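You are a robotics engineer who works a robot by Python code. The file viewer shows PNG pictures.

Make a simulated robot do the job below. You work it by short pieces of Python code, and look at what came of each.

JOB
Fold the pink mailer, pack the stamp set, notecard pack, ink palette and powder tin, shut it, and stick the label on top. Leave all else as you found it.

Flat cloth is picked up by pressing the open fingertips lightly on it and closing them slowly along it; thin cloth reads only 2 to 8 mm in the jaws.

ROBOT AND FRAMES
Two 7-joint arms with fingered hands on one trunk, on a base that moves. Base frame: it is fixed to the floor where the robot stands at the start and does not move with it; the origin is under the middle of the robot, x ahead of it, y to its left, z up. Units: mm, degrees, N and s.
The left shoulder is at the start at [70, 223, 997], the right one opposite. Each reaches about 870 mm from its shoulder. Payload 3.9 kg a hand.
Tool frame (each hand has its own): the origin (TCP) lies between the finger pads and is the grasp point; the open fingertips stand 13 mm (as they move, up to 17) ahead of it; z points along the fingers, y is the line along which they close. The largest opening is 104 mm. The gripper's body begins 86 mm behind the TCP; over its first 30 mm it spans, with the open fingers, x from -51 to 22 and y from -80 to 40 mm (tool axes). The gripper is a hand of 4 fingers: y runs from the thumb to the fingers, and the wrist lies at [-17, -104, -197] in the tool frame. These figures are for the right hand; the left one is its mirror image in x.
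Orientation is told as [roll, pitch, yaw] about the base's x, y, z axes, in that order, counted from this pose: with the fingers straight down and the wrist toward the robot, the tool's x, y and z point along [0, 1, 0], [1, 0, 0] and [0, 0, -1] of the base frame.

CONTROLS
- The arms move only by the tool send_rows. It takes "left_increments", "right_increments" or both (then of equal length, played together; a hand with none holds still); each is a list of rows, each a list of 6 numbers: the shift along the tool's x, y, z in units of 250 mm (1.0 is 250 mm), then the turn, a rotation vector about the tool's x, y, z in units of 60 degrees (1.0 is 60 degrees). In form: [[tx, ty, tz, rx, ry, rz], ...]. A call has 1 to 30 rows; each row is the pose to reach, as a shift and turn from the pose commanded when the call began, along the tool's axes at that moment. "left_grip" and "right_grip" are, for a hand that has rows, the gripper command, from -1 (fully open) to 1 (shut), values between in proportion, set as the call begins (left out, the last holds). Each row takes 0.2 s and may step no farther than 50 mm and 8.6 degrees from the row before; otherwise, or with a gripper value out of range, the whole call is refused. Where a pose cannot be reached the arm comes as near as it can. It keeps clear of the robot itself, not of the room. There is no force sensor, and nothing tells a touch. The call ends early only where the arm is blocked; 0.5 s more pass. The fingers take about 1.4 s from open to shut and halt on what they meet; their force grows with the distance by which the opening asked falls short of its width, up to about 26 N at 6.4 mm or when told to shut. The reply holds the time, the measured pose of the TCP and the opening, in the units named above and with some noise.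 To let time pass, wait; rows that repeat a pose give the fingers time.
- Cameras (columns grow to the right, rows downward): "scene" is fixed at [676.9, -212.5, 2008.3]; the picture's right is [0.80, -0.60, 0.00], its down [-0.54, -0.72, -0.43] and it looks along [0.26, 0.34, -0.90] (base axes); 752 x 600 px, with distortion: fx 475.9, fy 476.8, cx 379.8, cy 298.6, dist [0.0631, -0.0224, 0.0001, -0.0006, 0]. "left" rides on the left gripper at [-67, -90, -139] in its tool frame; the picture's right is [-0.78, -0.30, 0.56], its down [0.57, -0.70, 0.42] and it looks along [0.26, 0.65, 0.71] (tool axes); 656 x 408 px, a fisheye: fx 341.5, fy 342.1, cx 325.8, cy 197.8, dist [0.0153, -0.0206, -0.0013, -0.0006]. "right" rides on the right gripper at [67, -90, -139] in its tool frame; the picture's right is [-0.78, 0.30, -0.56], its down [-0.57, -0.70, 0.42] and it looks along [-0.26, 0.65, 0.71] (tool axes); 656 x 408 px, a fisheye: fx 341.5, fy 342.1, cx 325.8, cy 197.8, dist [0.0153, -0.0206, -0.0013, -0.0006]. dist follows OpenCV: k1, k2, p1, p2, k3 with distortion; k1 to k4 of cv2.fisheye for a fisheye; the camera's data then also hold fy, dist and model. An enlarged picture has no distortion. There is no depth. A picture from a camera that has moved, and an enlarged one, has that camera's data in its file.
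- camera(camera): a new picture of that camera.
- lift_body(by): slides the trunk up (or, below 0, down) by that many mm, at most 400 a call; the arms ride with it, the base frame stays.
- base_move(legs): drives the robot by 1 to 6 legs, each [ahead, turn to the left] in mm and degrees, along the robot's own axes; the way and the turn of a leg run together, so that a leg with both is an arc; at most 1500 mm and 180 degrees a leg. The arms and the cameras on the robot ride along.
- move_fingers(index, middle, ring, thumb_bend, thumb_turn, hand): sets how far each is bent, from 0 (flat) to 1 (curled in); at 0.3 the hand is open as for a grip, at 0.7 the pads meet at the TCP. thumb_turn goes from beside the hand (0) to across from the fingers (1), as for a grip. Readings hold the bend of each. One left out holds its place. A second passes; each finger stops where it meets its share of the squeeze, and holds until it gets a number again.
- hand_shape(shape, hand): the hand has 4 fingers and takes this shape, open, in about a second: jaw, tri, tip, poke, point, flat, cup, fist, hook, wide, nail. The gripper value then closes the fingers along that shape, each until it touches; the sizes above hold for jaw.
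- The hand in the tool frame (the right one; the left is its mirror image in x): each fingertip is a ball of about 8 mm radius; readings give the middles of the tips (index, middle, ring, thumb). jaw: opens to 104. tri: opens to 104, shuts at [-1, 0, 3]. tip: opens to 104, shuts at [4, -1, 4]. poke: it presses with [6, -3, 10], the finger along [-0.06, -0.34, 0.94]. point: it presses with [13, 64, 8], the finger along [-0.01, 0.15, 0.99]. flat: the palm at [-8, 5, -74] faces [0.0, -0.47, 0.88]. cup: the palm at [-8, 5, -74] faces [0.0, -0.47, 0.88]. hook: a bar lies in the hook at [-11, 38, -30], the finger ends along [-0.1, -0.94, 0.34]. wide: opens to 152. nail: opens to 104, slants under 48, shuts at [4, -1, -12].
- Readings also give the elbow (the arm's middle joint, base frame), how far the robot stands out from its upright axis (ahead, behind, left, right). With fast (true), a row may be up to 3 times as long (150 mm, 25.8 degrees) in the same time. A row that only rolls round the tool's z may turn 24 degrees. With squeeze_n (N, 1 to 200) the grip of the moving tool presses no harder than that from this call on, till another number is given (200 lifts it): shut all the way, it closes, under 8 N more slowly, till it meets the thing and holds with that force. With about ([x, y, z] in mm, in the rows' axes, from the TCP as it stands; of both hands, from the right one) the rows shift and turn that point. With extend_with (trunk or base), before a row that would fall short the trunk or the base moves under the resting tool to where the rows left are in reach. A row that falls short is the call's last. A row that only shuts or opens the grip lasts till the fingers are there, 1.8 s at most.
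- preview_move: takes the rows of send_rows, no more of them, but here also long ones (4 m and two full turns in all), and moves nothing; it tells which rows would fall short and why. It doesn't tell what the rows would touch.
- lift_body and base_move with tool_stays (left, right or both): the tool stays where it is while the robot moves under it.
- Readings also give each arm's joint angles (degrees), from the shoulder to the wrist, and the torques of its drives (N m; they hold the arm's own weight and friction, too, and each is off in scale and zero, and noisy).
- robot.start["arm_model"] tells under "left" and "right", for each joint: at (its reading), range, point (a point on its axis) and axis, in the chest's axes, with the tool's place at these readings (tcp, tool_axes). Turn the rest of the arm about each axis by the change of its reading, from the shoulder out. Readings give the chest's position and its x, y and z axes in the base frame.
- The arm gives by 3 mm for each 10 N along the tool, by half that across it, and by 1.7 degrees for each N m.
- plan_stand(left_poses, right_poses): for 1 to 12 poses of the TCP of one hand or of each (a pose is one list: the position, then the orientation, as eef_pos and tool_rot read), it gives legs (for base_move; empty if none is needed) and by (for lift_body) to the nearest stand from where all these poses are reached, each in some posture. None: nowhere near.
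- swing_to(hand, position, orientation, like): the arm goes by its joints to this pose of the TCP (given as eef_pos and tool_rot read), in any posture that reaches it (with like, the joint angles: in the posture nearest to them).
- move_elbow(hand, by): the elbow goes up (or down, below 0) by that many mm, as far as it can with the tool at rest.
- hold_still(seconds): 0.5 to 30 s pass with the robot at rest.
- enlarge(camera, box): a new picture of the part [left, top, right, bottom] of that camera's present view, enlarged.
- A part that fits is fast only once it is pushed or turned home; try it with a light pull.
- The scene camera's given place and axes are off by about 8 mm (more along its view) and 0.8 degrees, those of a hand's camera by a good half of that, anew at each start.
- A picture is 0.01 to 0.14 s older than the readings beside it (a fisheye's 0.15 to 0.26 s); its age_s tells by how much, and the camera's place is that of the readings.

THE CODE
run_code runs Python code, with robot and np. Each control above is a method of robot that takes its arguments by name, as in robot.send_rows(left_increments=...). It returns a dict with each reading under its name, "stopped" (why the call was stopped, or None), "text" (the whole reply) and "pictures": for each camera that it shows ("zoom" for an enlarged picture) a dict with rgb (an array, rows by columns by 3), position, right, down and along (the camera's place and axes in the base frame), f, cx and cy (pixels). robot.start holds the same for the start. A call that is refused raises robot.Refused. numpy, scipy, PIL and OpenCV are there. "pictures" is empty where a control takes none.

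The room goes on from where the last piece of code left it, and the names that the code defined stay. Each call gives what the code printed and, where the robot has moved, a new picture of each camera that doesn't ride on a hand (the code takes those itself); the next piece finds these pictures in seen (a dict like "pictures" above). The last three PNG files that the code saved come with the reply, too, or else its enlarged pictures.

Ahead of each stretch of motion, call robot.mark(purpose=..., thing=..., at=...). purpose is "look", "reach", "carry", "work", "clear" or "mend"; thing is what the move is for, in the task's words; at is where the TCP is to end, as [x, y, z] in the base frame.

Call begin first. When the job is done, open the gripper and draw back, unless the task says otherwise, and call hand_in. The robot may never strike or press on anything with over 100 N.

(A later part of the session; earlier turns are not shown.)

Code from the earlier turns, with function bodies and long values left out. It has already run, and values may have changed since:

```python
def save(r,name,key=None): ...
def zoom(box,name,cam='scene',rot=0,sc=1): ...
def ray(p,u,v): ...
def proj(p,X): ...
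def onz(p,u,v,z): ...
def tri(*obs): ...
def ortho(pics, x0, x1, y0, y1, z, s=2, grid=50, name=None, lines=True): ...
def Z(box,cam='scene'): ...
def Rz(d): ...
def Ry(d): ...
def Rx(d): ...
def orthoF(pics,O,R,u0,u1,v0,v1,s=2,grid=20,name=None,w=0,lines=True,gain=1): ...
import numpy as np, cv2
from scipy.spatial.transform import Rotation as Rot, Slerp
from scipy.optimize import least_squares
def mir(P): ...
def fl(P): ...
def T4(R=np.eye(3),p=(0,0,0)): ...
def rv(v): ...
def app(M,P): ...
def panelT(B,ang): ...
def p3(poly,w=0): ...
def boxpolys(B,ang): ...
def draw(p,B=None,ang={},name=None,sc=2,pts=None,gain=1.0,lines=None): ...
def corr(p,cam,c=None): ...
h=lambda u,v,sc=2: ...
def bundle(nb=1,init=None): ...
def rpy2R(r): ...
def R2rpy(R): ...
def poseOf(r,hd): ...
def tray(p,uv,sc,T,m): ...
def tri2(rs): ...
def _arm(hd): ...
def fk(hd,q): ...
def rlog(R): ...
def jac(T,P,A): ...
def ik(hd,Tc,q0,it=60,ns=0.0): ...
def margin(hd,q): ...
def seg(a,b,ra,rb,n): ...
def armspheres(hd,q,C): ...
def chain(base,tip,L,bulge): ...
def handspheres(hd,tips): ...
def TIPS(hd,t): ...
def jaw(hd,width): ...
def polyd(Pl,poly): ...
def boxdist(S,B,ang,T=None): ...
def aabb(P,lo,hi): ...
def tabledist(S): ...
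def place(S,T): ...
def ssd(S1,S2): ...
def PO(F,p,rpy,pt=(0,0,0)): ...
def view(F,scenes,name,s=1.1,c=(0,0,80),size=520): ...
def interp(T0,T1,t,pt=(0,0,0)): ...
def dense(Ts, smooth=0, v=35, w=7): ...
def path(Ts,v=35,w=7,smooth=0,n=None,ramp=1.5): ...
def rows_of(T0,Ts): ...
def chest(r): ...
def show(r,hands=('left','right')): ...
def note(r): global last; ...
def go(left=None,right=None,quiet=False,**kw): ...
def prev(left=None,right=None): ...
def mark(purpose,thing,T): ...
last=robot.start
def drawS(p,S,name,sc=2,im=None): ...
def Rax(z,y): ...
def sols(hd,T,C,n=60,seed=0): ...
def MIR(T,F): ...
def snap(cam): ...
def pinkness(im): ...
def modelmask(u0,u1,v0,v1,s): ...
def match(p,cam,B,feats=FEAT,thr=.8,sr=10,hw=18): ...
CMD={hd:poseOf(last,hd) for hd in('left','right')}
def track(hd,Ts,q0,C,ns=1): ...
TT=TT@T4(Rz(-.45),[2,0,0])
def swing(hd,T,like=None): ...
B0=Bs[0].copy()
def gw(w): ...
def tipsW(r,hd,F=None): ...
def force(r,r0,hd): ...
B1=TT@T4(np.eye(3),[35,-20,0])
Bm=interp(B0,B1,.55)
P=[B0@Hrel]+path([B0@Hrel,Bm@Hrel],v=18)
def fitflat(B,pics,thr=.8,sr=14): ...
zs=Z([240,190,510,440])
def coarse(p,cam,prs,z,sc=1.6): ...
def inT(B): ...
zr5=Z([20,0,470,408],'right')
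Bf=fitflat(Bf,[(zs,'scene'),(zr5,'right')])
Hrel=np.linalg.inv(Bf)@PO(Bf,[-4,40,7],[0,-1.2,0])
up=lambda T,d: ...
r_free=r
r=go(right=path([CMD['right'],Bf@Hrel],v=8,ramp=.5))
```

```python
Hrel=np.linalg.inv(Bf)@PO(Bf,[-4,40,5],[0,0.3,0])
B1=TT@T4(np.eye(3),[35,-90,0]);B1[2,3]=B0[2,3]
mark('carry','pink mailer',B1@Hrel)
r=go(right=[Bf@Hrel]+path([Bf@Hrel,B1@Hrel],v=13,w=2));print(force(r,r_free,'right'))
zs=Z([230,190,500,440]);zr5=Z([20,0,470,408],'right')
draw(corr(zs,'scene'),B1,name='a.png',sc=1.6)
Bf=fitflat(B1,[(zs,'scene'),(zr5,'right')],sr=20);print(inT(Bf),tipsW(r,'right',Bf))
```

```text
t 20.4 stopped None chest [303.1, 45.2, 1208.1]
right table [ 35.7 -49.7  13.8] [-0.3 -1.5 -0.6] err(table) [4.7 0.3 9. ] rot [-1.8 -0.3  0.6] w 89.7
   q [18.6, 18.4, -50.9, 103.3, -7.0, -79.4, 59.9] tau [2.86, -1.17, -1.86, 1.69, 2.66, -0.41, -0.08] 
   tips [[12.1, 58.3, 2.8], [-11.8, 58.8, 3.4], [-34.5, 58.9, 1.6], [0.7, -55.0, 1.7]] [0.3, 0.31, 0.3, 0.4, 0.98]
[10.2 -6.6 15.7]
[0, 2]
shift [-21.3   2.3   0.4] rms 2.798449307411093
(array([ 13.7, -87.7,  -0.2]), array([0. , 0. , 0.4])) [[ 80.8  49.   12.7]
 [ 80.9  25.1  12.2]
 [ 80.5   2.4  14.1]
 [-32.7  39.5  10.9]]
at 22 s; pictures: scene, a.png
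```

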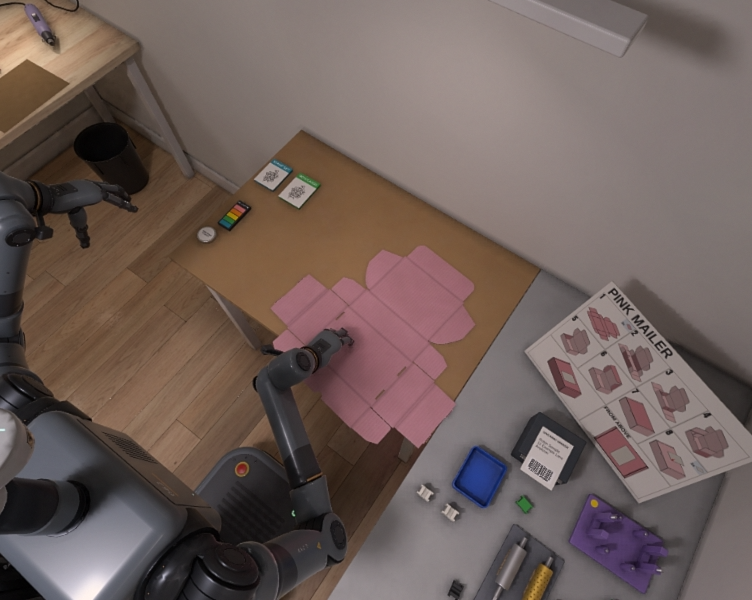

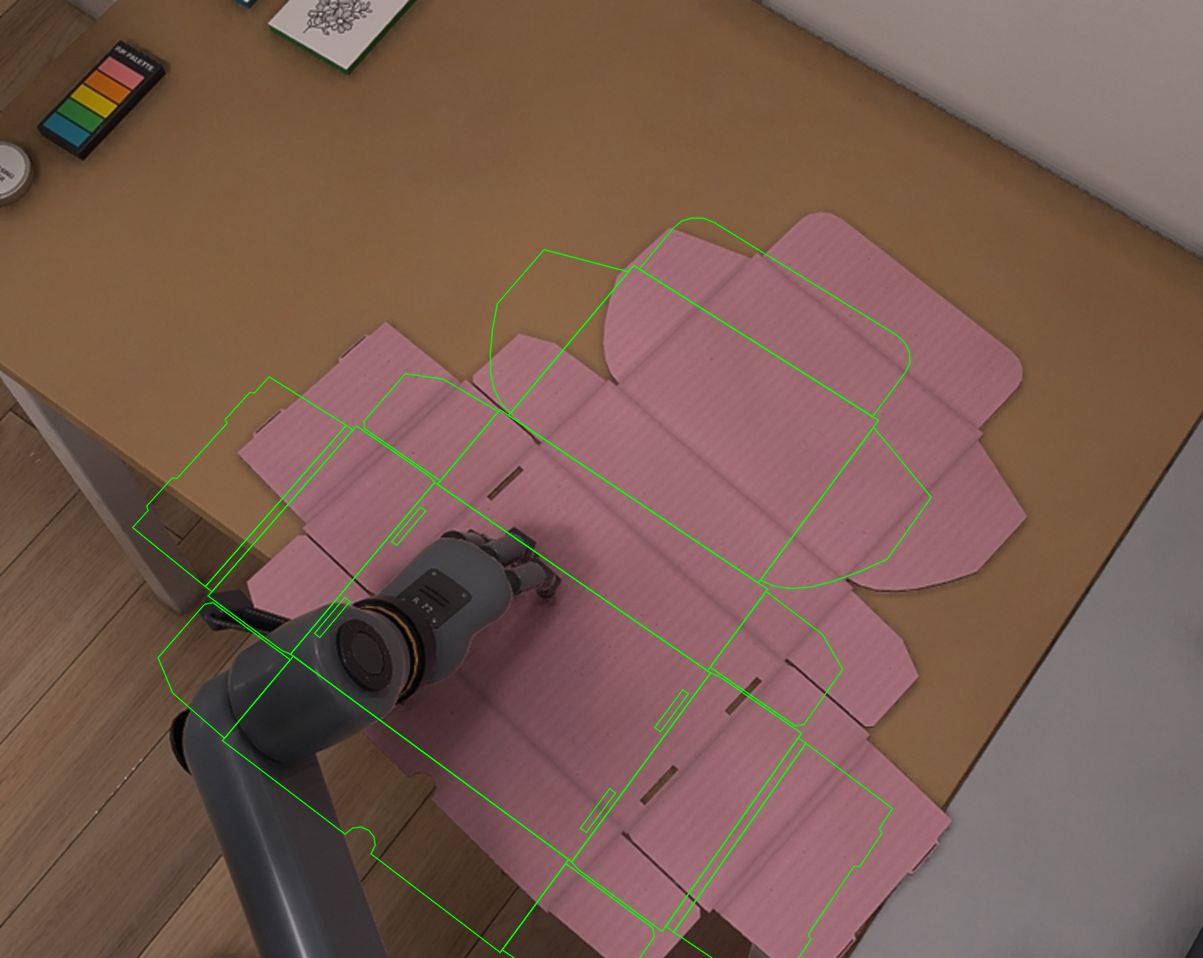

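```python
Bf=coarse(zs,'scene',[((238,453),(-73,270.5)),((386,323),(73,270.5)),((1026,517),(276,-172.7)),((950,822),(73,-270.5))],B0[2,3])
Bf=fitflat(Bf,[(zs,'scene'),(zr5,'right')]);print(inT(Bf),tipsW(last,'right',Bf),tipsW(last,'right',TT))
a=zoom([260,130,460,400],'a.png',cam='right',sc=1.6)
b=zoom([380,350,480,455],'b.png',sc=1.6)
c=zoom([380,0,656,250],'c.png',cam='left',sc=1.8)
```

```text
[18, 9]
shift [ 0.6  1.2 -0. ] rms 1.0682313585212244
(array([  86.3, -118.1,   -0.2]), array([ 0. ,  0. , -7.4])) [[  -2.5   80.3   12.7]
 [   0.8   56.6   12.2]
 [   3.6   34.1   14.1]
 [-113.6   55.4   10.9]] [[ 94.1 -38.1  12.5]
 [ 94.4 -62.   12. ]
 [ 94.2 -84.7  13.9]
 [-19.3 -48.4  10.7]]
at 27 s; pictures: a.png, b.png, c.png
```

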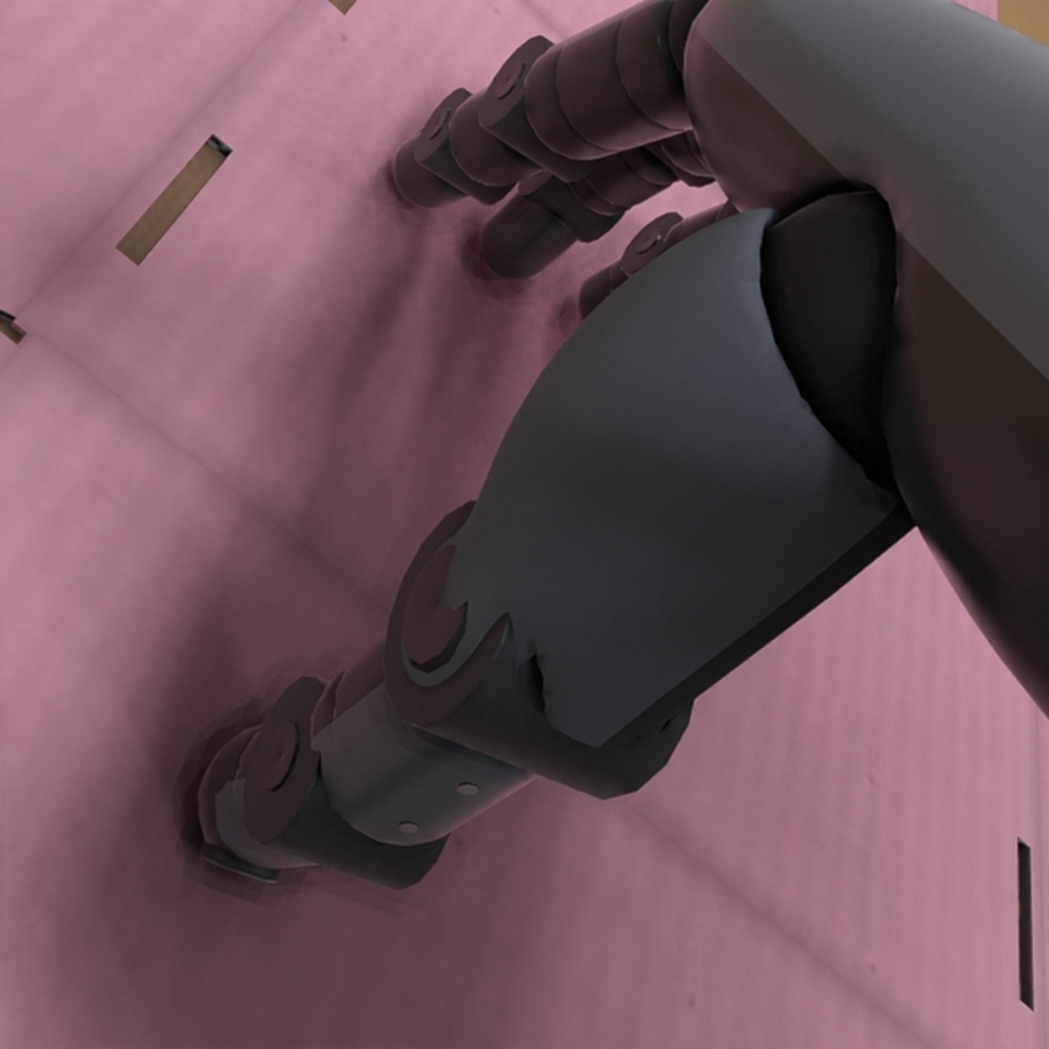

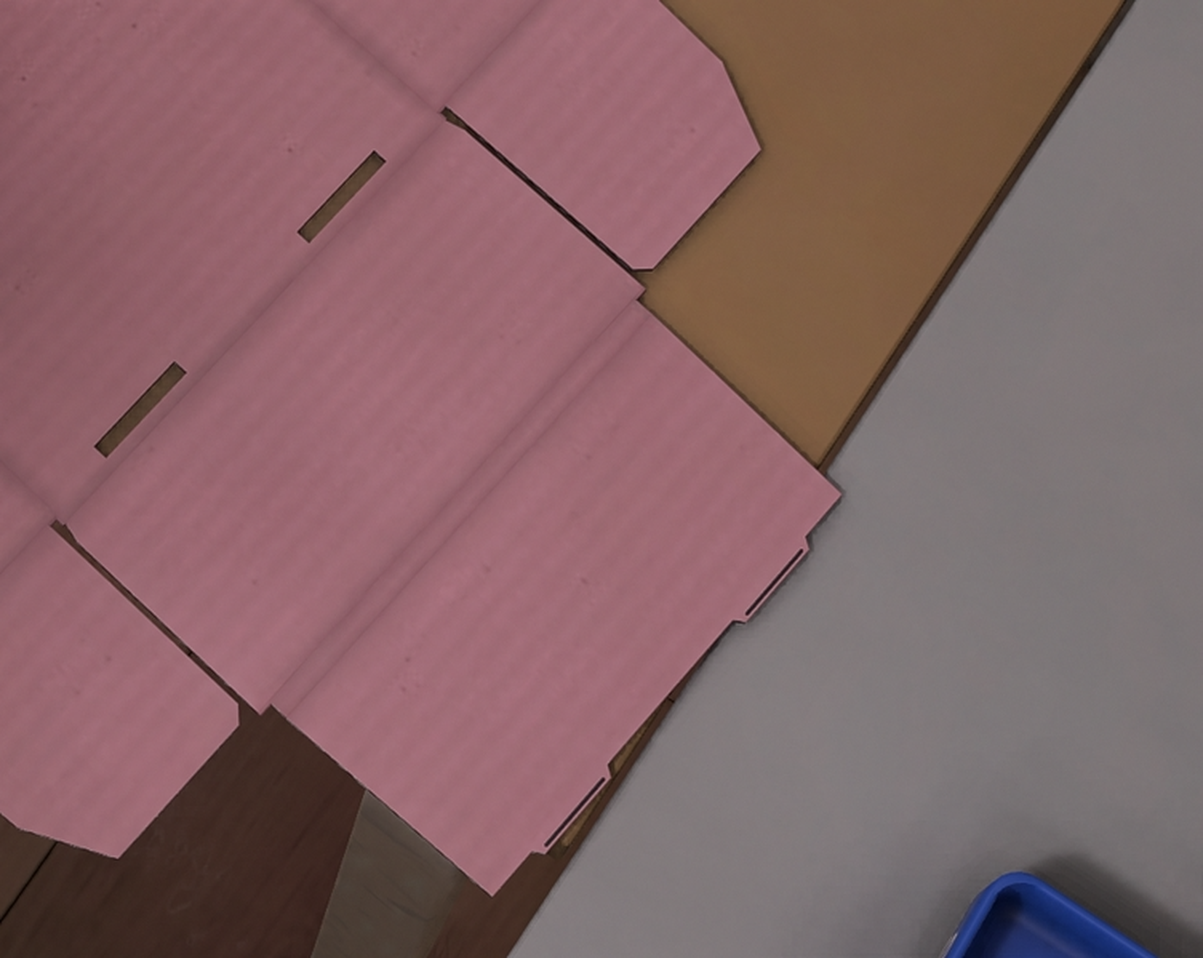

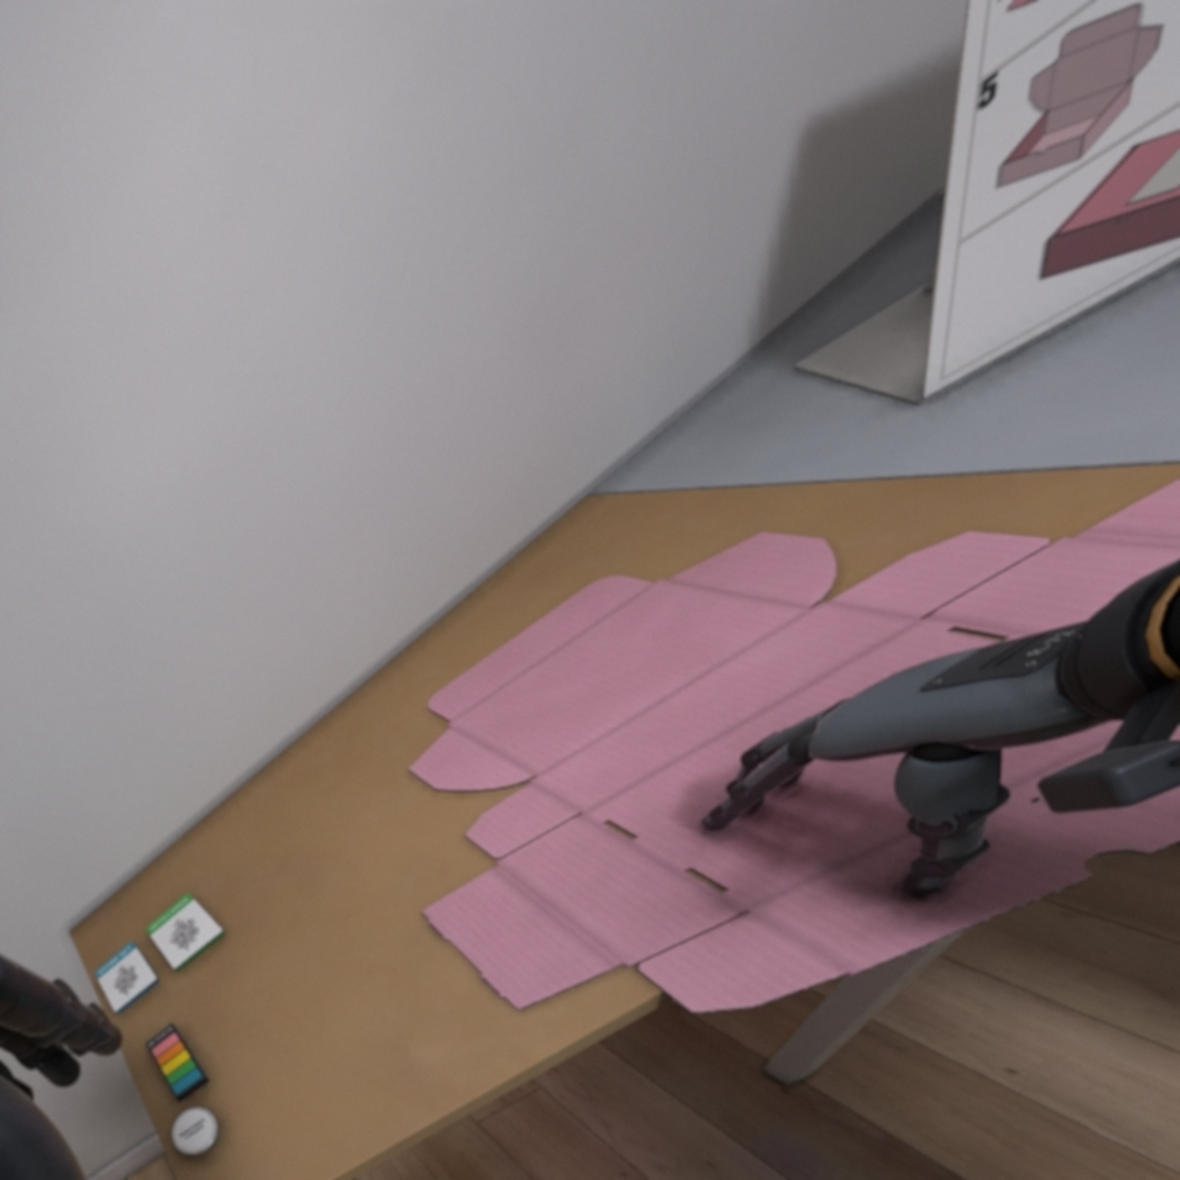

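```python
B0[2,3]=802.0;Bf[2,3]=802.0
mark('mend','pink mailer',PO(Bf,[-50,40,10],[0,10,0]))
r=go(right=path([CMD['right'],up(CMD['right'],20),PO(Bf,[-50,40,38],[0,10,0])],v=16,smooth=1))
r=note(robot.hand_shape(shape='flat',hand='right'));show(r,['right']);r_free=r
print(tipsW(r,'right',Bf))
c=zoom([420,60,656,260],'c.png',cam='left',sc=1.8)
```

```text
t 29.3 stopped None chest [304.9, 46.6, 1206.8]
right table [ 41.3 -71.6  39.6] [-0.  10.3 -7.3] err(table) [-0.5  0.4  0.2] rot [ 0.3 -0.  -0.1] w 100.9
   q [23.5, 15.6, -42.9, 102.5, 5.1, -92.8, 57.8] tau [15.3, -0.77, 5.74, 5.22, -1.31, 0.2, 0.05] 
   tips [[12.1, 58.3, 2.8], [-11.8, 58.8, 3.4], [-34.5, 58.9, 1.6], [0.2, -59.6, 0.9]] [0.3, 0.3, 0.3, 0.3, 0.98]
t 30.2 stopped None chest [305.2, 46.8, 1206.8]
right table [ 41.5 -71.7  39.2] [ 0.  10.2 -7.3] err(table) [-0.4  0.2 -0.2] rot [ 0.2 -0.  -0.1] w 95.9
   q [23.5, 15.6, -43.0, 102.5, 5.0, -92.8, 57.8] tau [15.13, -0.91, 6.06, 5.34, -1.32, 0.28, 0.02] 
   tips [[15.3, 91.2, -18.7], [-10.9, 102.9, -16.7], [-38.1, 94.3, -20.2], [49.0, 50.6, -45.5]] [0.04, 0.02, 0.03, 0.34, 0.05]
[[42.7 55.6 40.1]
 [53.8 29.4 36. ]
 [46.   2.2 41. ]
 [ 7.4 89.3 73.6]]
at 30 s; pictures: scene, c.png
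```

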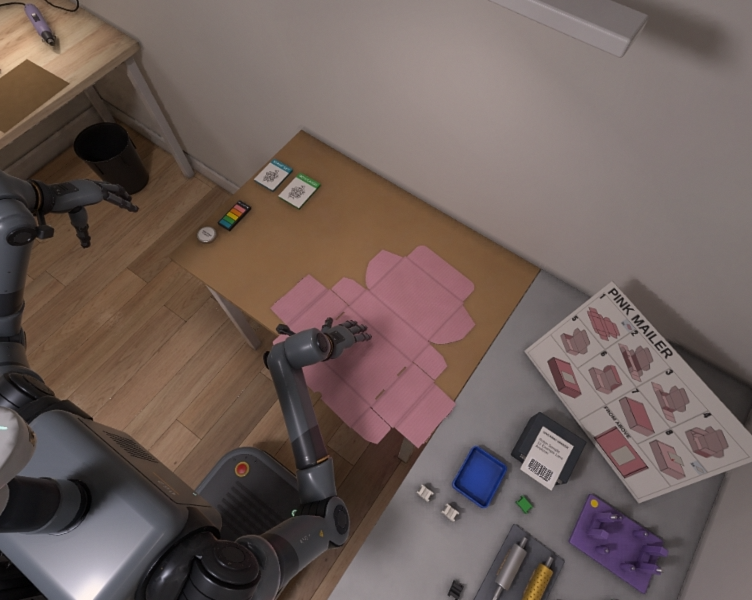

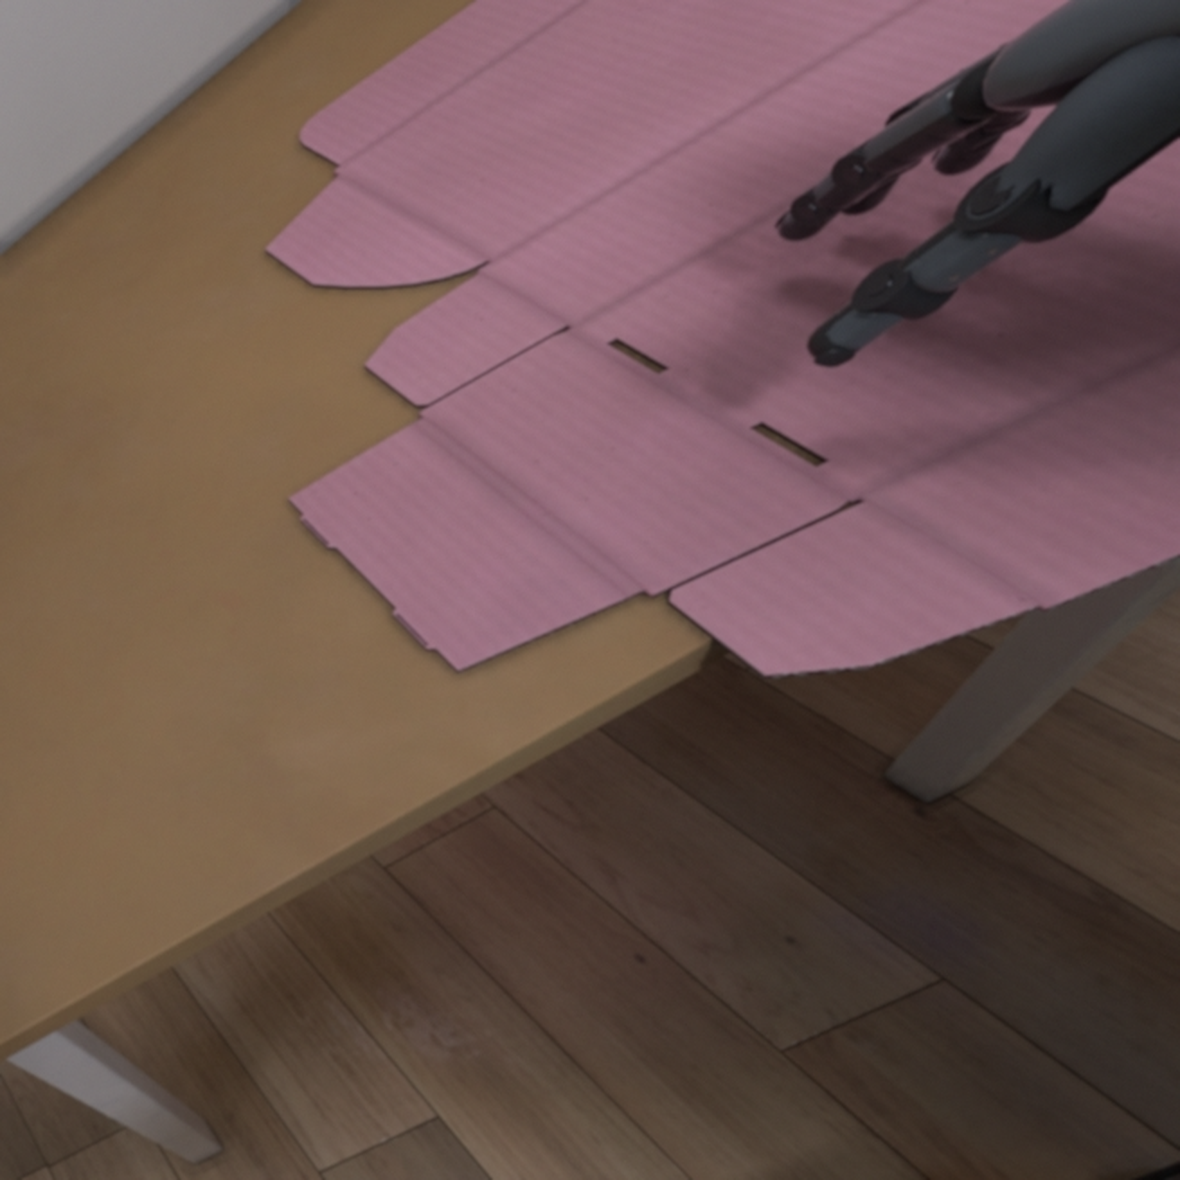

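```python
FLAT=np.array([[15.3,91.2,-18.7],[-10.9,102.9,-16.7],[-38.1,94.3,-20.2],[49.0,50.6,-45.5]])
pm=FLAT[:3].mean(0)
for ro in (-1.5,0,1.5): print(ro,app(PO(np.eye(4),[0,0,0],[ro,-5,0],pm),FLAT)[:,2])
Hrel=np.linalg.inv(Bf)@PO(Bf,[55,25,2],[1.5,-5,0],pm)
mark('reach','pink mailer',Bf@Hrel)
r=go(right=path([CMD['right'],up(Bf@Hrel,14),Bf@Hrel],v=10,w=5,smooth=.7));print(force(r,r_free,'right'),tipsW(r,'right',Bf))
```

```text
-1.5 [-1.  -1.2  2.2 21.3]
0 [-0.3 -1.2  1.5 22.9]
1.5 [ 0.4 -1.2  0.8 24.5]
t 32.3 stopped None chest [304.7, 46.7, 1206.8]
right table [ 49.6 -74.9 -24.4] [ 1.1 -5.5 -7.5] err(table) [-2.6  1.7 -1.3] rot [-0.5 -0.4  0.1] w 0.3
   q [15.5, 19.4, -50.7, 97.6, -14.4, -72.2, 68.8] tau [11.47, 0.21, 5.88, 4.46, -1.02, 0.15, 0.01] 
   tips [[17.0, 95.6, -23.5], [-11.4, 107.6, -22.1], [-38.9, 98.5, -24.5], [40.8, 56.2, -47.9]] [0.0, 0.0, 0.0, 0.7, 0.01]
[-0.5  0.2  3. ] [[51.  54.4  7.1]
 [63.  26.   6.3]
 [53.7 -1.5  7.3]
 [ 9.4 77.8 28. ]]
at 32 s; pictures: scene
```

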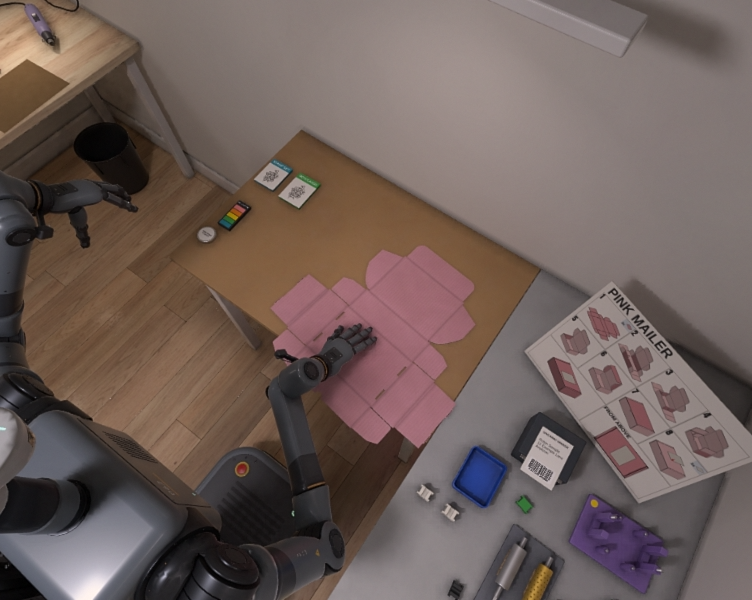

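```python
FLAT=np.array(r['right_fingertips']);pm=FLAT[:3].mean(0)
B0[2,3]=Bf[2,3]=801.0;TT[2,3]=799.3
Hrel=np.linalg.inv(Bf)@T4(np.eye(3),[0,0,-6])@CMD['right']
B1=TT@T4(np.eye(3),[33,-100,0]);B1[2,3]=B0[2,3]
mark('carry','pink mailer',B1@Hrel)
r=go(right=[up(Bf@Hrel,3),Bf@Hrel]+path([Bf@Hrel,B1@Hrel],v=10,w=2));print(force(r,r_free,'right'))
zs=Z([230,190,500,440]);zr5=Z([20,0,470,408],'right')
draw(corr(zs,'scene'),B1,name='a.png',sc=1.6)
```

```text
t 35.0 stopped None chest [304.6, 46.8, 1206.9]
right table [ -4.3 -64.1 -22.9] [ 1.5 -6.5 -0.1] err(table) [ 1.9 -0.8  4.9] rot [-1.5 -0.   0.1] w 96.3
   q [9.2, 24.1, -55.1, 107.1, -17.4, -70.1, 66.8] tau [5.59, -1.45, 1.09, 3.32, 0.8, -0.11, 0.01] 
   tips [[16.3, 94.8, -23.5], [-11.0, 106.1, -19.8], [-39.4, 96.0, -21.8], [40.8, 56.2, -47.9]] [0.0, 0.0, 0.0, 0.7, 0.01]
[ 8.1 -2.7  7.4]
at 35 s; pictures: scene, a.png
```

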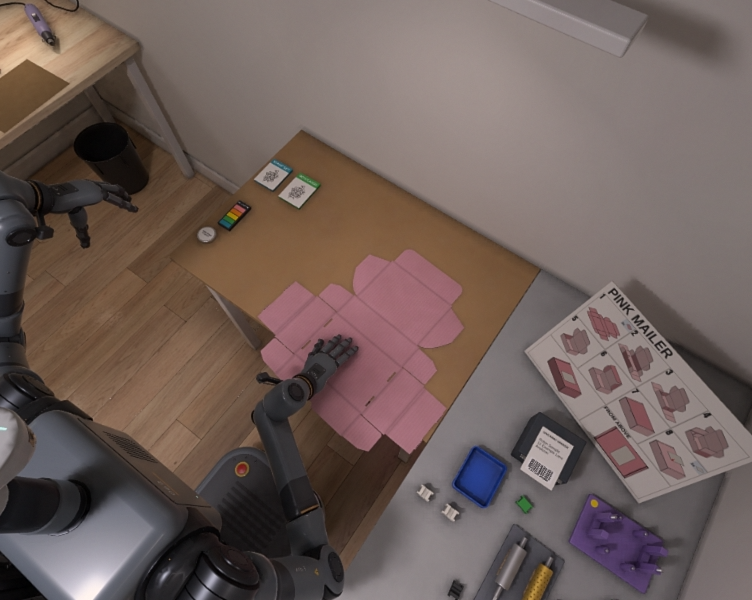

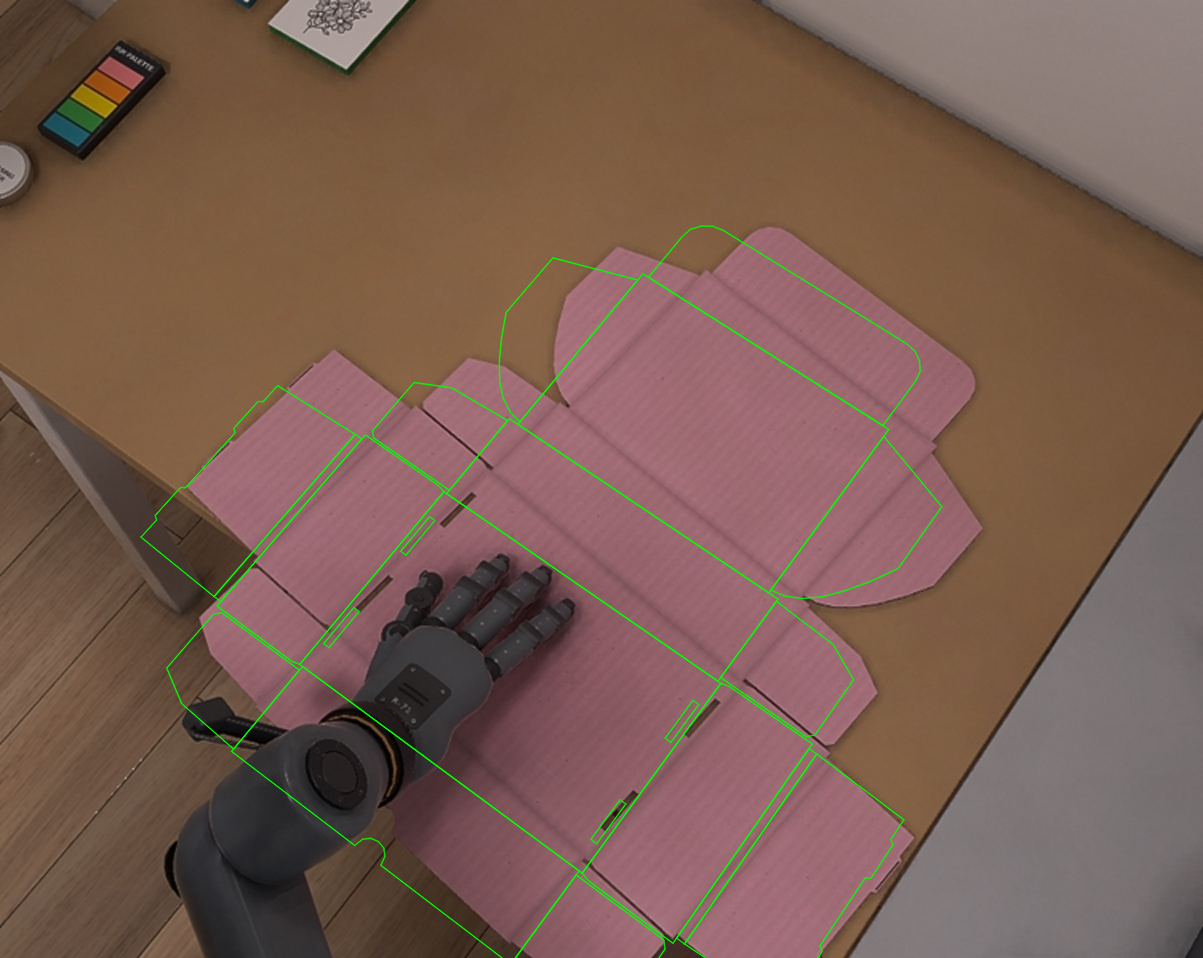

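```python
Bf=coarse(zs,'scene',[((187,488),(-73,270.5)),((334,351),(73,270.5)),((982,529),(276,-172.7)),((914,838),(73,-270.5))],B0[2,3])
Bf=fitflat(Bf,[(zs,'scene'),(zr5,'right')]);print(inT(Bf),tipsW(last,'right',Bf))
```

```text
[19, 8]
shift [ 0.6  1.3 -0.1] rms 1.2077850343876517
(array([  53.9, -105.6,    1.7]), array([ 0. ,  0. , -5.7])) [[ 27.6  60.    9.9]
 [ 41.8  34.    6.8]
 [ 34.4   4.7   6.9]
 [-15.7  79.8  30.4]]
at 35 s; pictures: none, as the robot has not moved
```

```python
FL=TIPS('left',FLAT);pl=FL[:3].mean(0)
TLp=PO(Bf,[35,222,3],[-1.5,-5,-35],pl)
CMD['left']=poseOf(last,'left')
P=path([CMD['left'],up(TLp,60),up(TLp,12)],v=42,smooth=1.5)
Q,E=track('left',P+[TLp],last['left_joint angles'],chest(last));print(Q[-1],min(margin('left',q) for q in Q),E.max())
prev(left=P)
def allS(hd,T,tips,q=None):
    S=place(handspheres(hd,tips),T)
    return S if q is None else np.vstack([S,armspheres(hd,q,chest(last))])
SR=allS('right',CMD['right'],FLAT,last['right_joint angles'])
print(min(ssd(allS('left',T,FL,q),SR) for T,q in zip(P,Q)))
mark('reach','pink mailer',TLp)
note(robot.hand_shape(shape='flat',hand='left'))
r=go(left=P);rl_free=r
print(tipsW(r,'left',Bf))
```

```text
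[  0.4  33.2 -18.4 108.8  45.4 -56.5 -18.4] 6.161383589363595 0.0005028939951877721
every row is in reach
109.21049036236694
t 38.9 stopped None chest [303.6, 45.6, 1207.5]
left table [ 27.1 168.3 -14.7] [ -1.2  -4.8 -40.8] err(table) [-1.3  1.4  0.3] rot [0.2 0.3 0.1] w 0.0
   q [2.0, 40.3, -22.2, 110.8, 47.7, -53.2, -13.0] tau [8.5, 4.91, 6.4, 7.83, -0.6, 0.87, 0.09] 
   tips [[-17.1, 96.2, -24.7], [10.7, 106.6, -18.9], [39.7, 96.8, -23.3], [-40.6, 56.2, -46.7]] [0.0, 0.0, 0.0, 0.33, 0.0]
[[ 13.6 202.5  16.6]
 [ 38.4 218.9  11.1]
 [ 46.9 248.5  14.1]
 [-33.8 207.7  35.7]]
at 39 s; pictures: scene
```

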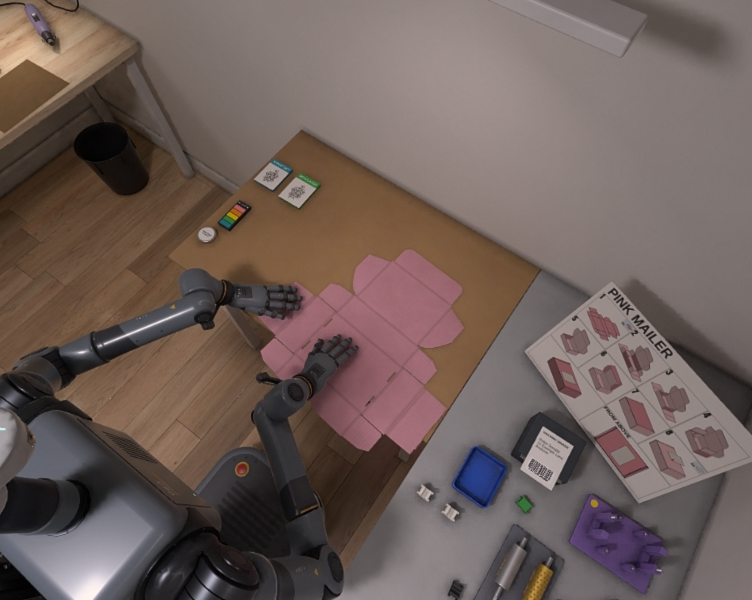

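```python
TLp=up(TLp,-2)
B1=TT@T4(np.eye(3),[34,-102,0]);B1[2,3]=B0[2,3]
Bx=interp(Bf,B1,1.3)
HL=np.linalg.inv(Bf)@TLp;HR=np.linalg.inv(Bf)@CMD['right']
mark('carry','pink mailer',Bx@HL)
n=9
r=go(left=[up(TLp,8),up(TLp,3),TLp]+path([TLp,Bx@HL],n=n),right=[CMD['right']]*3+path([CMD['right'],Bx@HR],n=n))
print(force(r,rl_free,'left'),force(r,r_free,'right'))
zs=Z([220,190,490,460]);zr5=Z([20,0,470,408],'right')
draw(corr(zs,'scene'),B1,name='a.png',sc=1.6)
```

```text
t 41.8 stopped None chest [303.2, 45.1, 1207.4]
left table [-29.8 164.3 -23. ] [ -1.1  -6.4 -33.3] err(table) [ 2.2 -1.8  6. ] rot [-1.4  0.4  0.1] w 95.9
   q [-12.0, 37.0, -20.9, 120.6, 33.5, -50.0, -4.9] tau [1.55, 4.59, 2.0, 4.47, -0.25, -1.36, 0.01] 
   tips [[-17.4, 94.5, -24.1], [10.4, 107.0, -21.1], [39.7, 96.8, -23.3], [-40.6, 56.2, -46.7]] [0.0, 0.0, 0.0, 0.33, 0.0]
right table [-36.1 -66.6 -21.8] [ 1.4 -6.9  7.1] err(table) [0.9 0.  6. ] rot [-1.9 -0.1  0.2] w 96.3
   q [6.1, 29.8, -57.3, 113.2, -16.7, -65.9, 63.7] tau [4.45, 0.91, 1.58, 3.37, 0.92, -0.18, -0.05] 
   tips [[16.3, 94.8, -23.5], [-11.7, 105.0, -18.7], [-39.0, 96.7, -23.6], [40.8, 56.2, -47.9]] [0.0, 0.0, 0.0, 0.7, 0.01]
[ 7.  -0.7  8.1] [ 8.1 -1.6  7.7]
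at 42 s; pictures: scene, a.png
```

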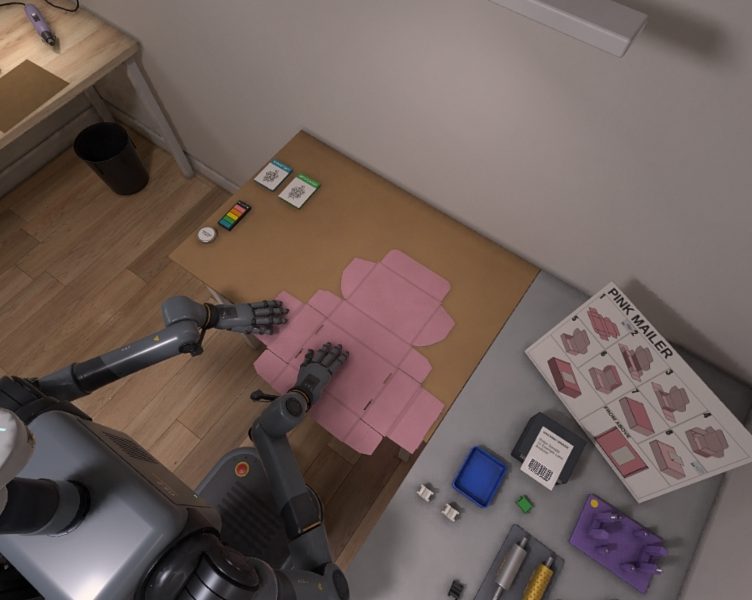

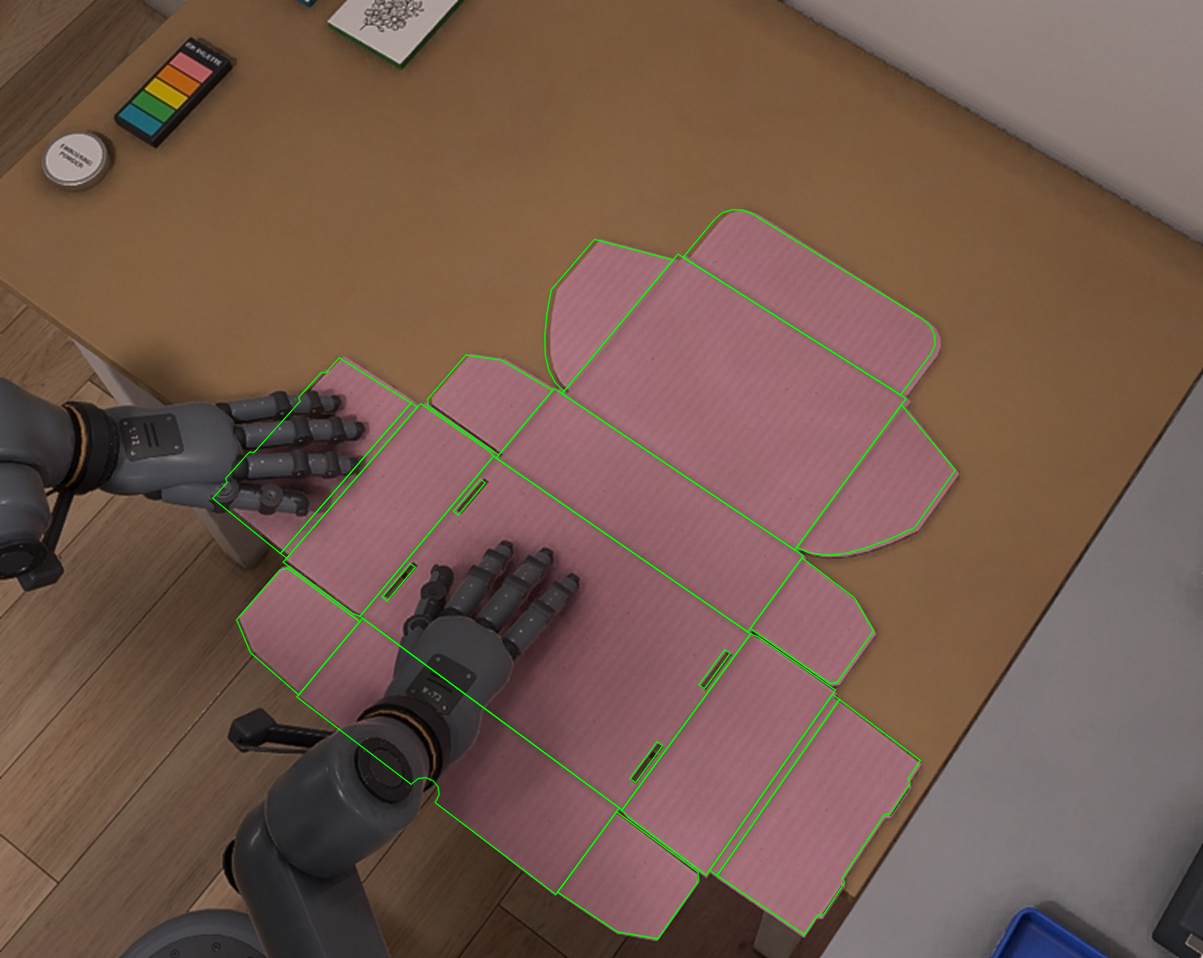

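```python
B=fitflat(B1,[(zs,'scene'),(zr5,'right')]);print(inT(B))
FLAT=np.array([[17.0,95.6,-23.5],[-11,107.3,-21.5],[-39.3,98,-24],[40.8,56.2,-47.5]]);FL=TIPS('left',FLAT)
DF=np.array([0,.83,.56]);DF/=np.linalg.norm(DF);NF=np.array([0,-DF[2],DF[1]])
def Rflat(d,n):
    d=np.array(d,float);d/=np.linalg.norm(d);n=np.array(n,float);n-=d*(n@d);n/=np.linalg.norm(n)
    return np.stack([d,n,np.cross(d,n)],1)@np.stack([DF,NF,np.cross(DF,NF)],1).T
def tiltT(th): return TT@T4(Ry(-th))@np.linalg.inv(TT)
def Lback(Bx,phi,v=85,r=45,beta=10,gam=0,gap=0,roll=0):
    T=panelT(Bx,{'B':phi})['B'];b,g=np.radians([beta,gam])
    d=[-np.sin(b)*np.cos(g),-np.cos(b)*np.cos(g),np.sin(g)]
    return PO(T,[78.5+r,v,-1.6-8-gap],Rflat(d,[-np.sin(np.radians(roll)),0,np.cos(np.radians(roll))]),FL[1])
Bt=tiltT(25)@B
Lk=[Lback(Bt,0,v=215,gap=6,beta=10,gam=-2),Lback(Bt,0,gap=6,beta=10,gam=-2),Lback(B,50,beta=12,gam=5),Lback(B,90,beta=20,gam=10),Lback(B,120,beta=25,gam=15,r=50)]
Rlev=PO(B,[-66,-35,8],[0,20,40],FLAT[1]);Rk=[Rlev,tiltT(25)@Rlev,PO(B,[10,-20,8],[0,20,45],FLAT[1])]
ps=lambda Ts:[[float(a) for a in np.concatenate([T[:3,3],R2rpy(T[:3,:3])])] for T in Ts]
print(robot.plan_stand(left_poses=ps(Lk),right_poses=ps(Rk))['text'])
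C0=chest(last);print(inT(C0))
for da,dz in ((0,0),(100,0),(130,0),(130,-60),(170,0)):
    C=T4(np.eye(3),TT[:3,:3]@[da,0,dz])@C0
    Pl=path([up(CMD['left'],60)]+Lk);Q,E=track('left',Pl,last['left_joint angles'],C)
    Pr=path([CMD['right']]+Rk);Qr,Er=track('right',Pr,last['right_joint angles'],C)
    print(da,dz,'L',E.max().round(1),min(margin('left',q) for q in Q).round(0),min(tabledist(armspheres('left',q,C)).min() for q in Q[-25:]).round(0),Q[-25].round(0),Q[-1].round(0),'R',Er.max().round(1),min(margin('right',q) for q in Qr).round(0),Qr[-1].round(0))
for T in Lk: print(tabledist(place(handspheres('left',FL),T)).min())
```

```text
[18, 8]
shift [ 0.7 -0.6 -0.7] rms 1.1565226977658243
(array([  34.7, -102.6,    1.7]), array([ 0. ,  0. , -0.7]))
legs: [[0.0, 18.4], [237.2, 0.0], [0.0, -33.4]]
by: 0.0
(array([-491.8,  -34.4,  408.1]), array([ 0. , -0.1,  0.3]))
0 0 L 76.9 0.0 31.0 [  54.   23.    9.   24.   76. -115.   16.] [  36.   22.  -16.   69.   85. -100.  -12.] R 0.0 6.0 [ 24.  56. -47. 123.  49. -74.  16.]
100 0 L 19.8 0.0 -14.0 [  29.   38.  -13.   65.  112. -108.   30.] [ 23.  42. -29.  99. 101. -85.  -3.] R 0.0 0.0 [ -17.   -8.  -20.  131.   -3. -103.  -35.]
130 0 L 0.7 0.0 -20.0 [ 32.  56. -39.  73. 136. -93.  23.] [ 26.  54. -40. 106. 110. -73.  -4.] R 9.6 0.0 [ -24.  -10.  -23.  135.   -6. -102.  -37.]
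130 -60 L 53.0 0.0 -21.0 [  20.   40.   -3.   84.  115. -110.   44.] [ 18.  45. -22. 113. 103. -88.   6.] R 81.8 0.0 [ -20.  -20.  -23.  140.  -15. -113.  -43.]
170 0 L 13.8 0.0 -20.0 [ 32.  66. -48.  83. 145. -86.  19.] [ 19.  58. -38. 115. 109. -71.  -2.] R 46.3 0.0 [-37. -18. -28. 140. -15. -98. -47.]
18.042882130625784
17.405742072554737
-7.034841526499584
14.560205902687922
21.57258819794151
at 42 s; pictures: scene
```

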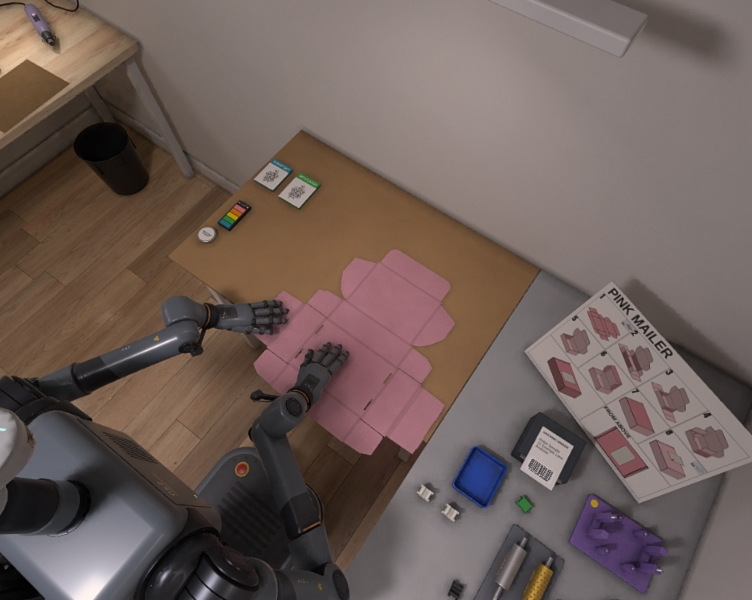

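```python
def ikbest(hd,T,C,q0,iters=25,tab=True):
    Tc=np.linalg.inv(C)@T;q,e=ik(hd,Tc,q0)
    if e>1: return q,-e
    def sc(q):
        s=min(margin(hd,q),45)
        if tab: s=min(s,tabledist(armspheres(hd,q,C)).min()*1.5)
        el=fk(hd,q)[1][3];s=min(s,(abs(el[1])-235)*.6+max(0,el[0]-200)*.6)
        return s
    best=(sc(q),q)
    for sg in(1,-1):
        qq=q.copy();prevn=None
        for k in range(iters):
            T_,P,A=fk(hd,qq);n=np.linalg.svd(jac(T_,P,A))[2][-1]
            n=n*(sg if prevn is None else np.sign(n@prevn));prevn=n
            qq,e=ik(hd,Tc,qq+8*n,it=8)
            if e>1 or margin(hd,qq)<.5: break
            s=sc(qq)
            if s>best[0]: best=(s,qq.copy())
    return best[1],best[0]
def standC(da,dth,dz):
    C=C0@T4(Rz(dth/2))@T4(Rz(dth/2),[da,0,dz]);return C
import itertools
Lk=[Lback(Bt,0,v=215,gap=6,beta=5,gam=-4),Lback(Bt,0,gap=6,beta=5,gam=-4),Lback(B,50,beta=15,gam=-3),Lback(B,90,beta=20,gam=5),Lback(B,120,beta=25,gam=10,r=50)]
print([tabledist(place(handspheres('left',FL),T)).min().round() for T in Lk])
for da,dth,dz in itertools.product((100,160,220),(0,-20),(-50,30)):
    C=standC(da,dth,dz)
    sl=[ikbest('left',T,C,[30,55,-40,80,125,-85,20]) for T in Lk]
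    o=[]
    for yaw in (40,80):
        Rlev=PO(B,[-66,-35,8],[0,10,yaw],FLAT[1]);Rk=[Rlev,tiltT(25)@Rlev,PO(B,[10,-20,8],[0,20,yaw],FLAT[1])]
        o.append([round(ikbest('right',T,C,[20,50,-50,120,50,-70,10])[1]) for T in Rk])
    print(da,dth,dz,[round(s) for q,s in sl],sl[1][0].round(0),o)
```

```text
[np.float64(17.0), np.float64(16.0), np.float64(5.0), np.float64(15.0), np.float64(21.0)]
100 0 -50 [0, -1, 21, 31, 36] [ 39.  44. -46.  65. 163. -84.  50.] [[-46, 6, 4], [-1, 0, 13]]
100 0 30 [-12, 0, 12, 31, 45] [ 44.  32. -53.  40. 163. -95.  39.] [[5, 22, 13], [13, 21, 21]]
100 -20 -50 [0, -1, 20, 29, 26] [   6.   13.   34.   88.  114. -111.   80.] [[3, 11, 15], [15, 13, 28]]
100 -20 30 [1, 0, 19, 30, 35] [ 12.  53. -25.  63. 162. -92.  41.] [[13, 26, 25], [24, 26, 35]]
160 0 -50 [0, -1, 21, 34, 24] [  11.    2.   14.   90.  106. -110.   80.] [[-94, 6, -77], [-29, 0, 0]]
160 0 30 [1, 0, 21, 35, 33] [ 31.  42. -49.  65. 161. -85.  40.] [[-18, 22, 0], [5, 17, 13]]
160 -20 -50 [0, -1, 21, 30, 18] [  -5.    9.   34.  100.  117. -112.   82.] [[-88, 7, 7], [6, 0, 16]]
160 -20 30 [1, 0, 22, 33, 26] [ -0.  58. -23.  77. 164. -87.  37.] [[6, 23, 18], [16, 20, 25]]
220 0 -50 [0, -1, 21, 31, 14] [  -1.    4.    9.  102.  110. -107.   81.] [[-141, 7, -49], [-160, 1, -29]]
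220 0 30 [1, 0, 21, 39, 23] [ 23.  49. -49.  80. 162. -79.  38.] [[-18, 23, -14], [-6, 14, 0]]
220 -20 -50 [0, -1, 21, 25, 8] [-23.  62.  -1. 103. 164. -81.  45.] [[-54, 5, 2], [-4, 1, 7]]
220 -20 30 [1, 0, 22, 35, 19] [-12.  60. -19.  88. 164. -85.  34.] [[-1, 22, 11], [9, 15, 17]]
at 42 s; pictures: none, as the robot has not moved
```

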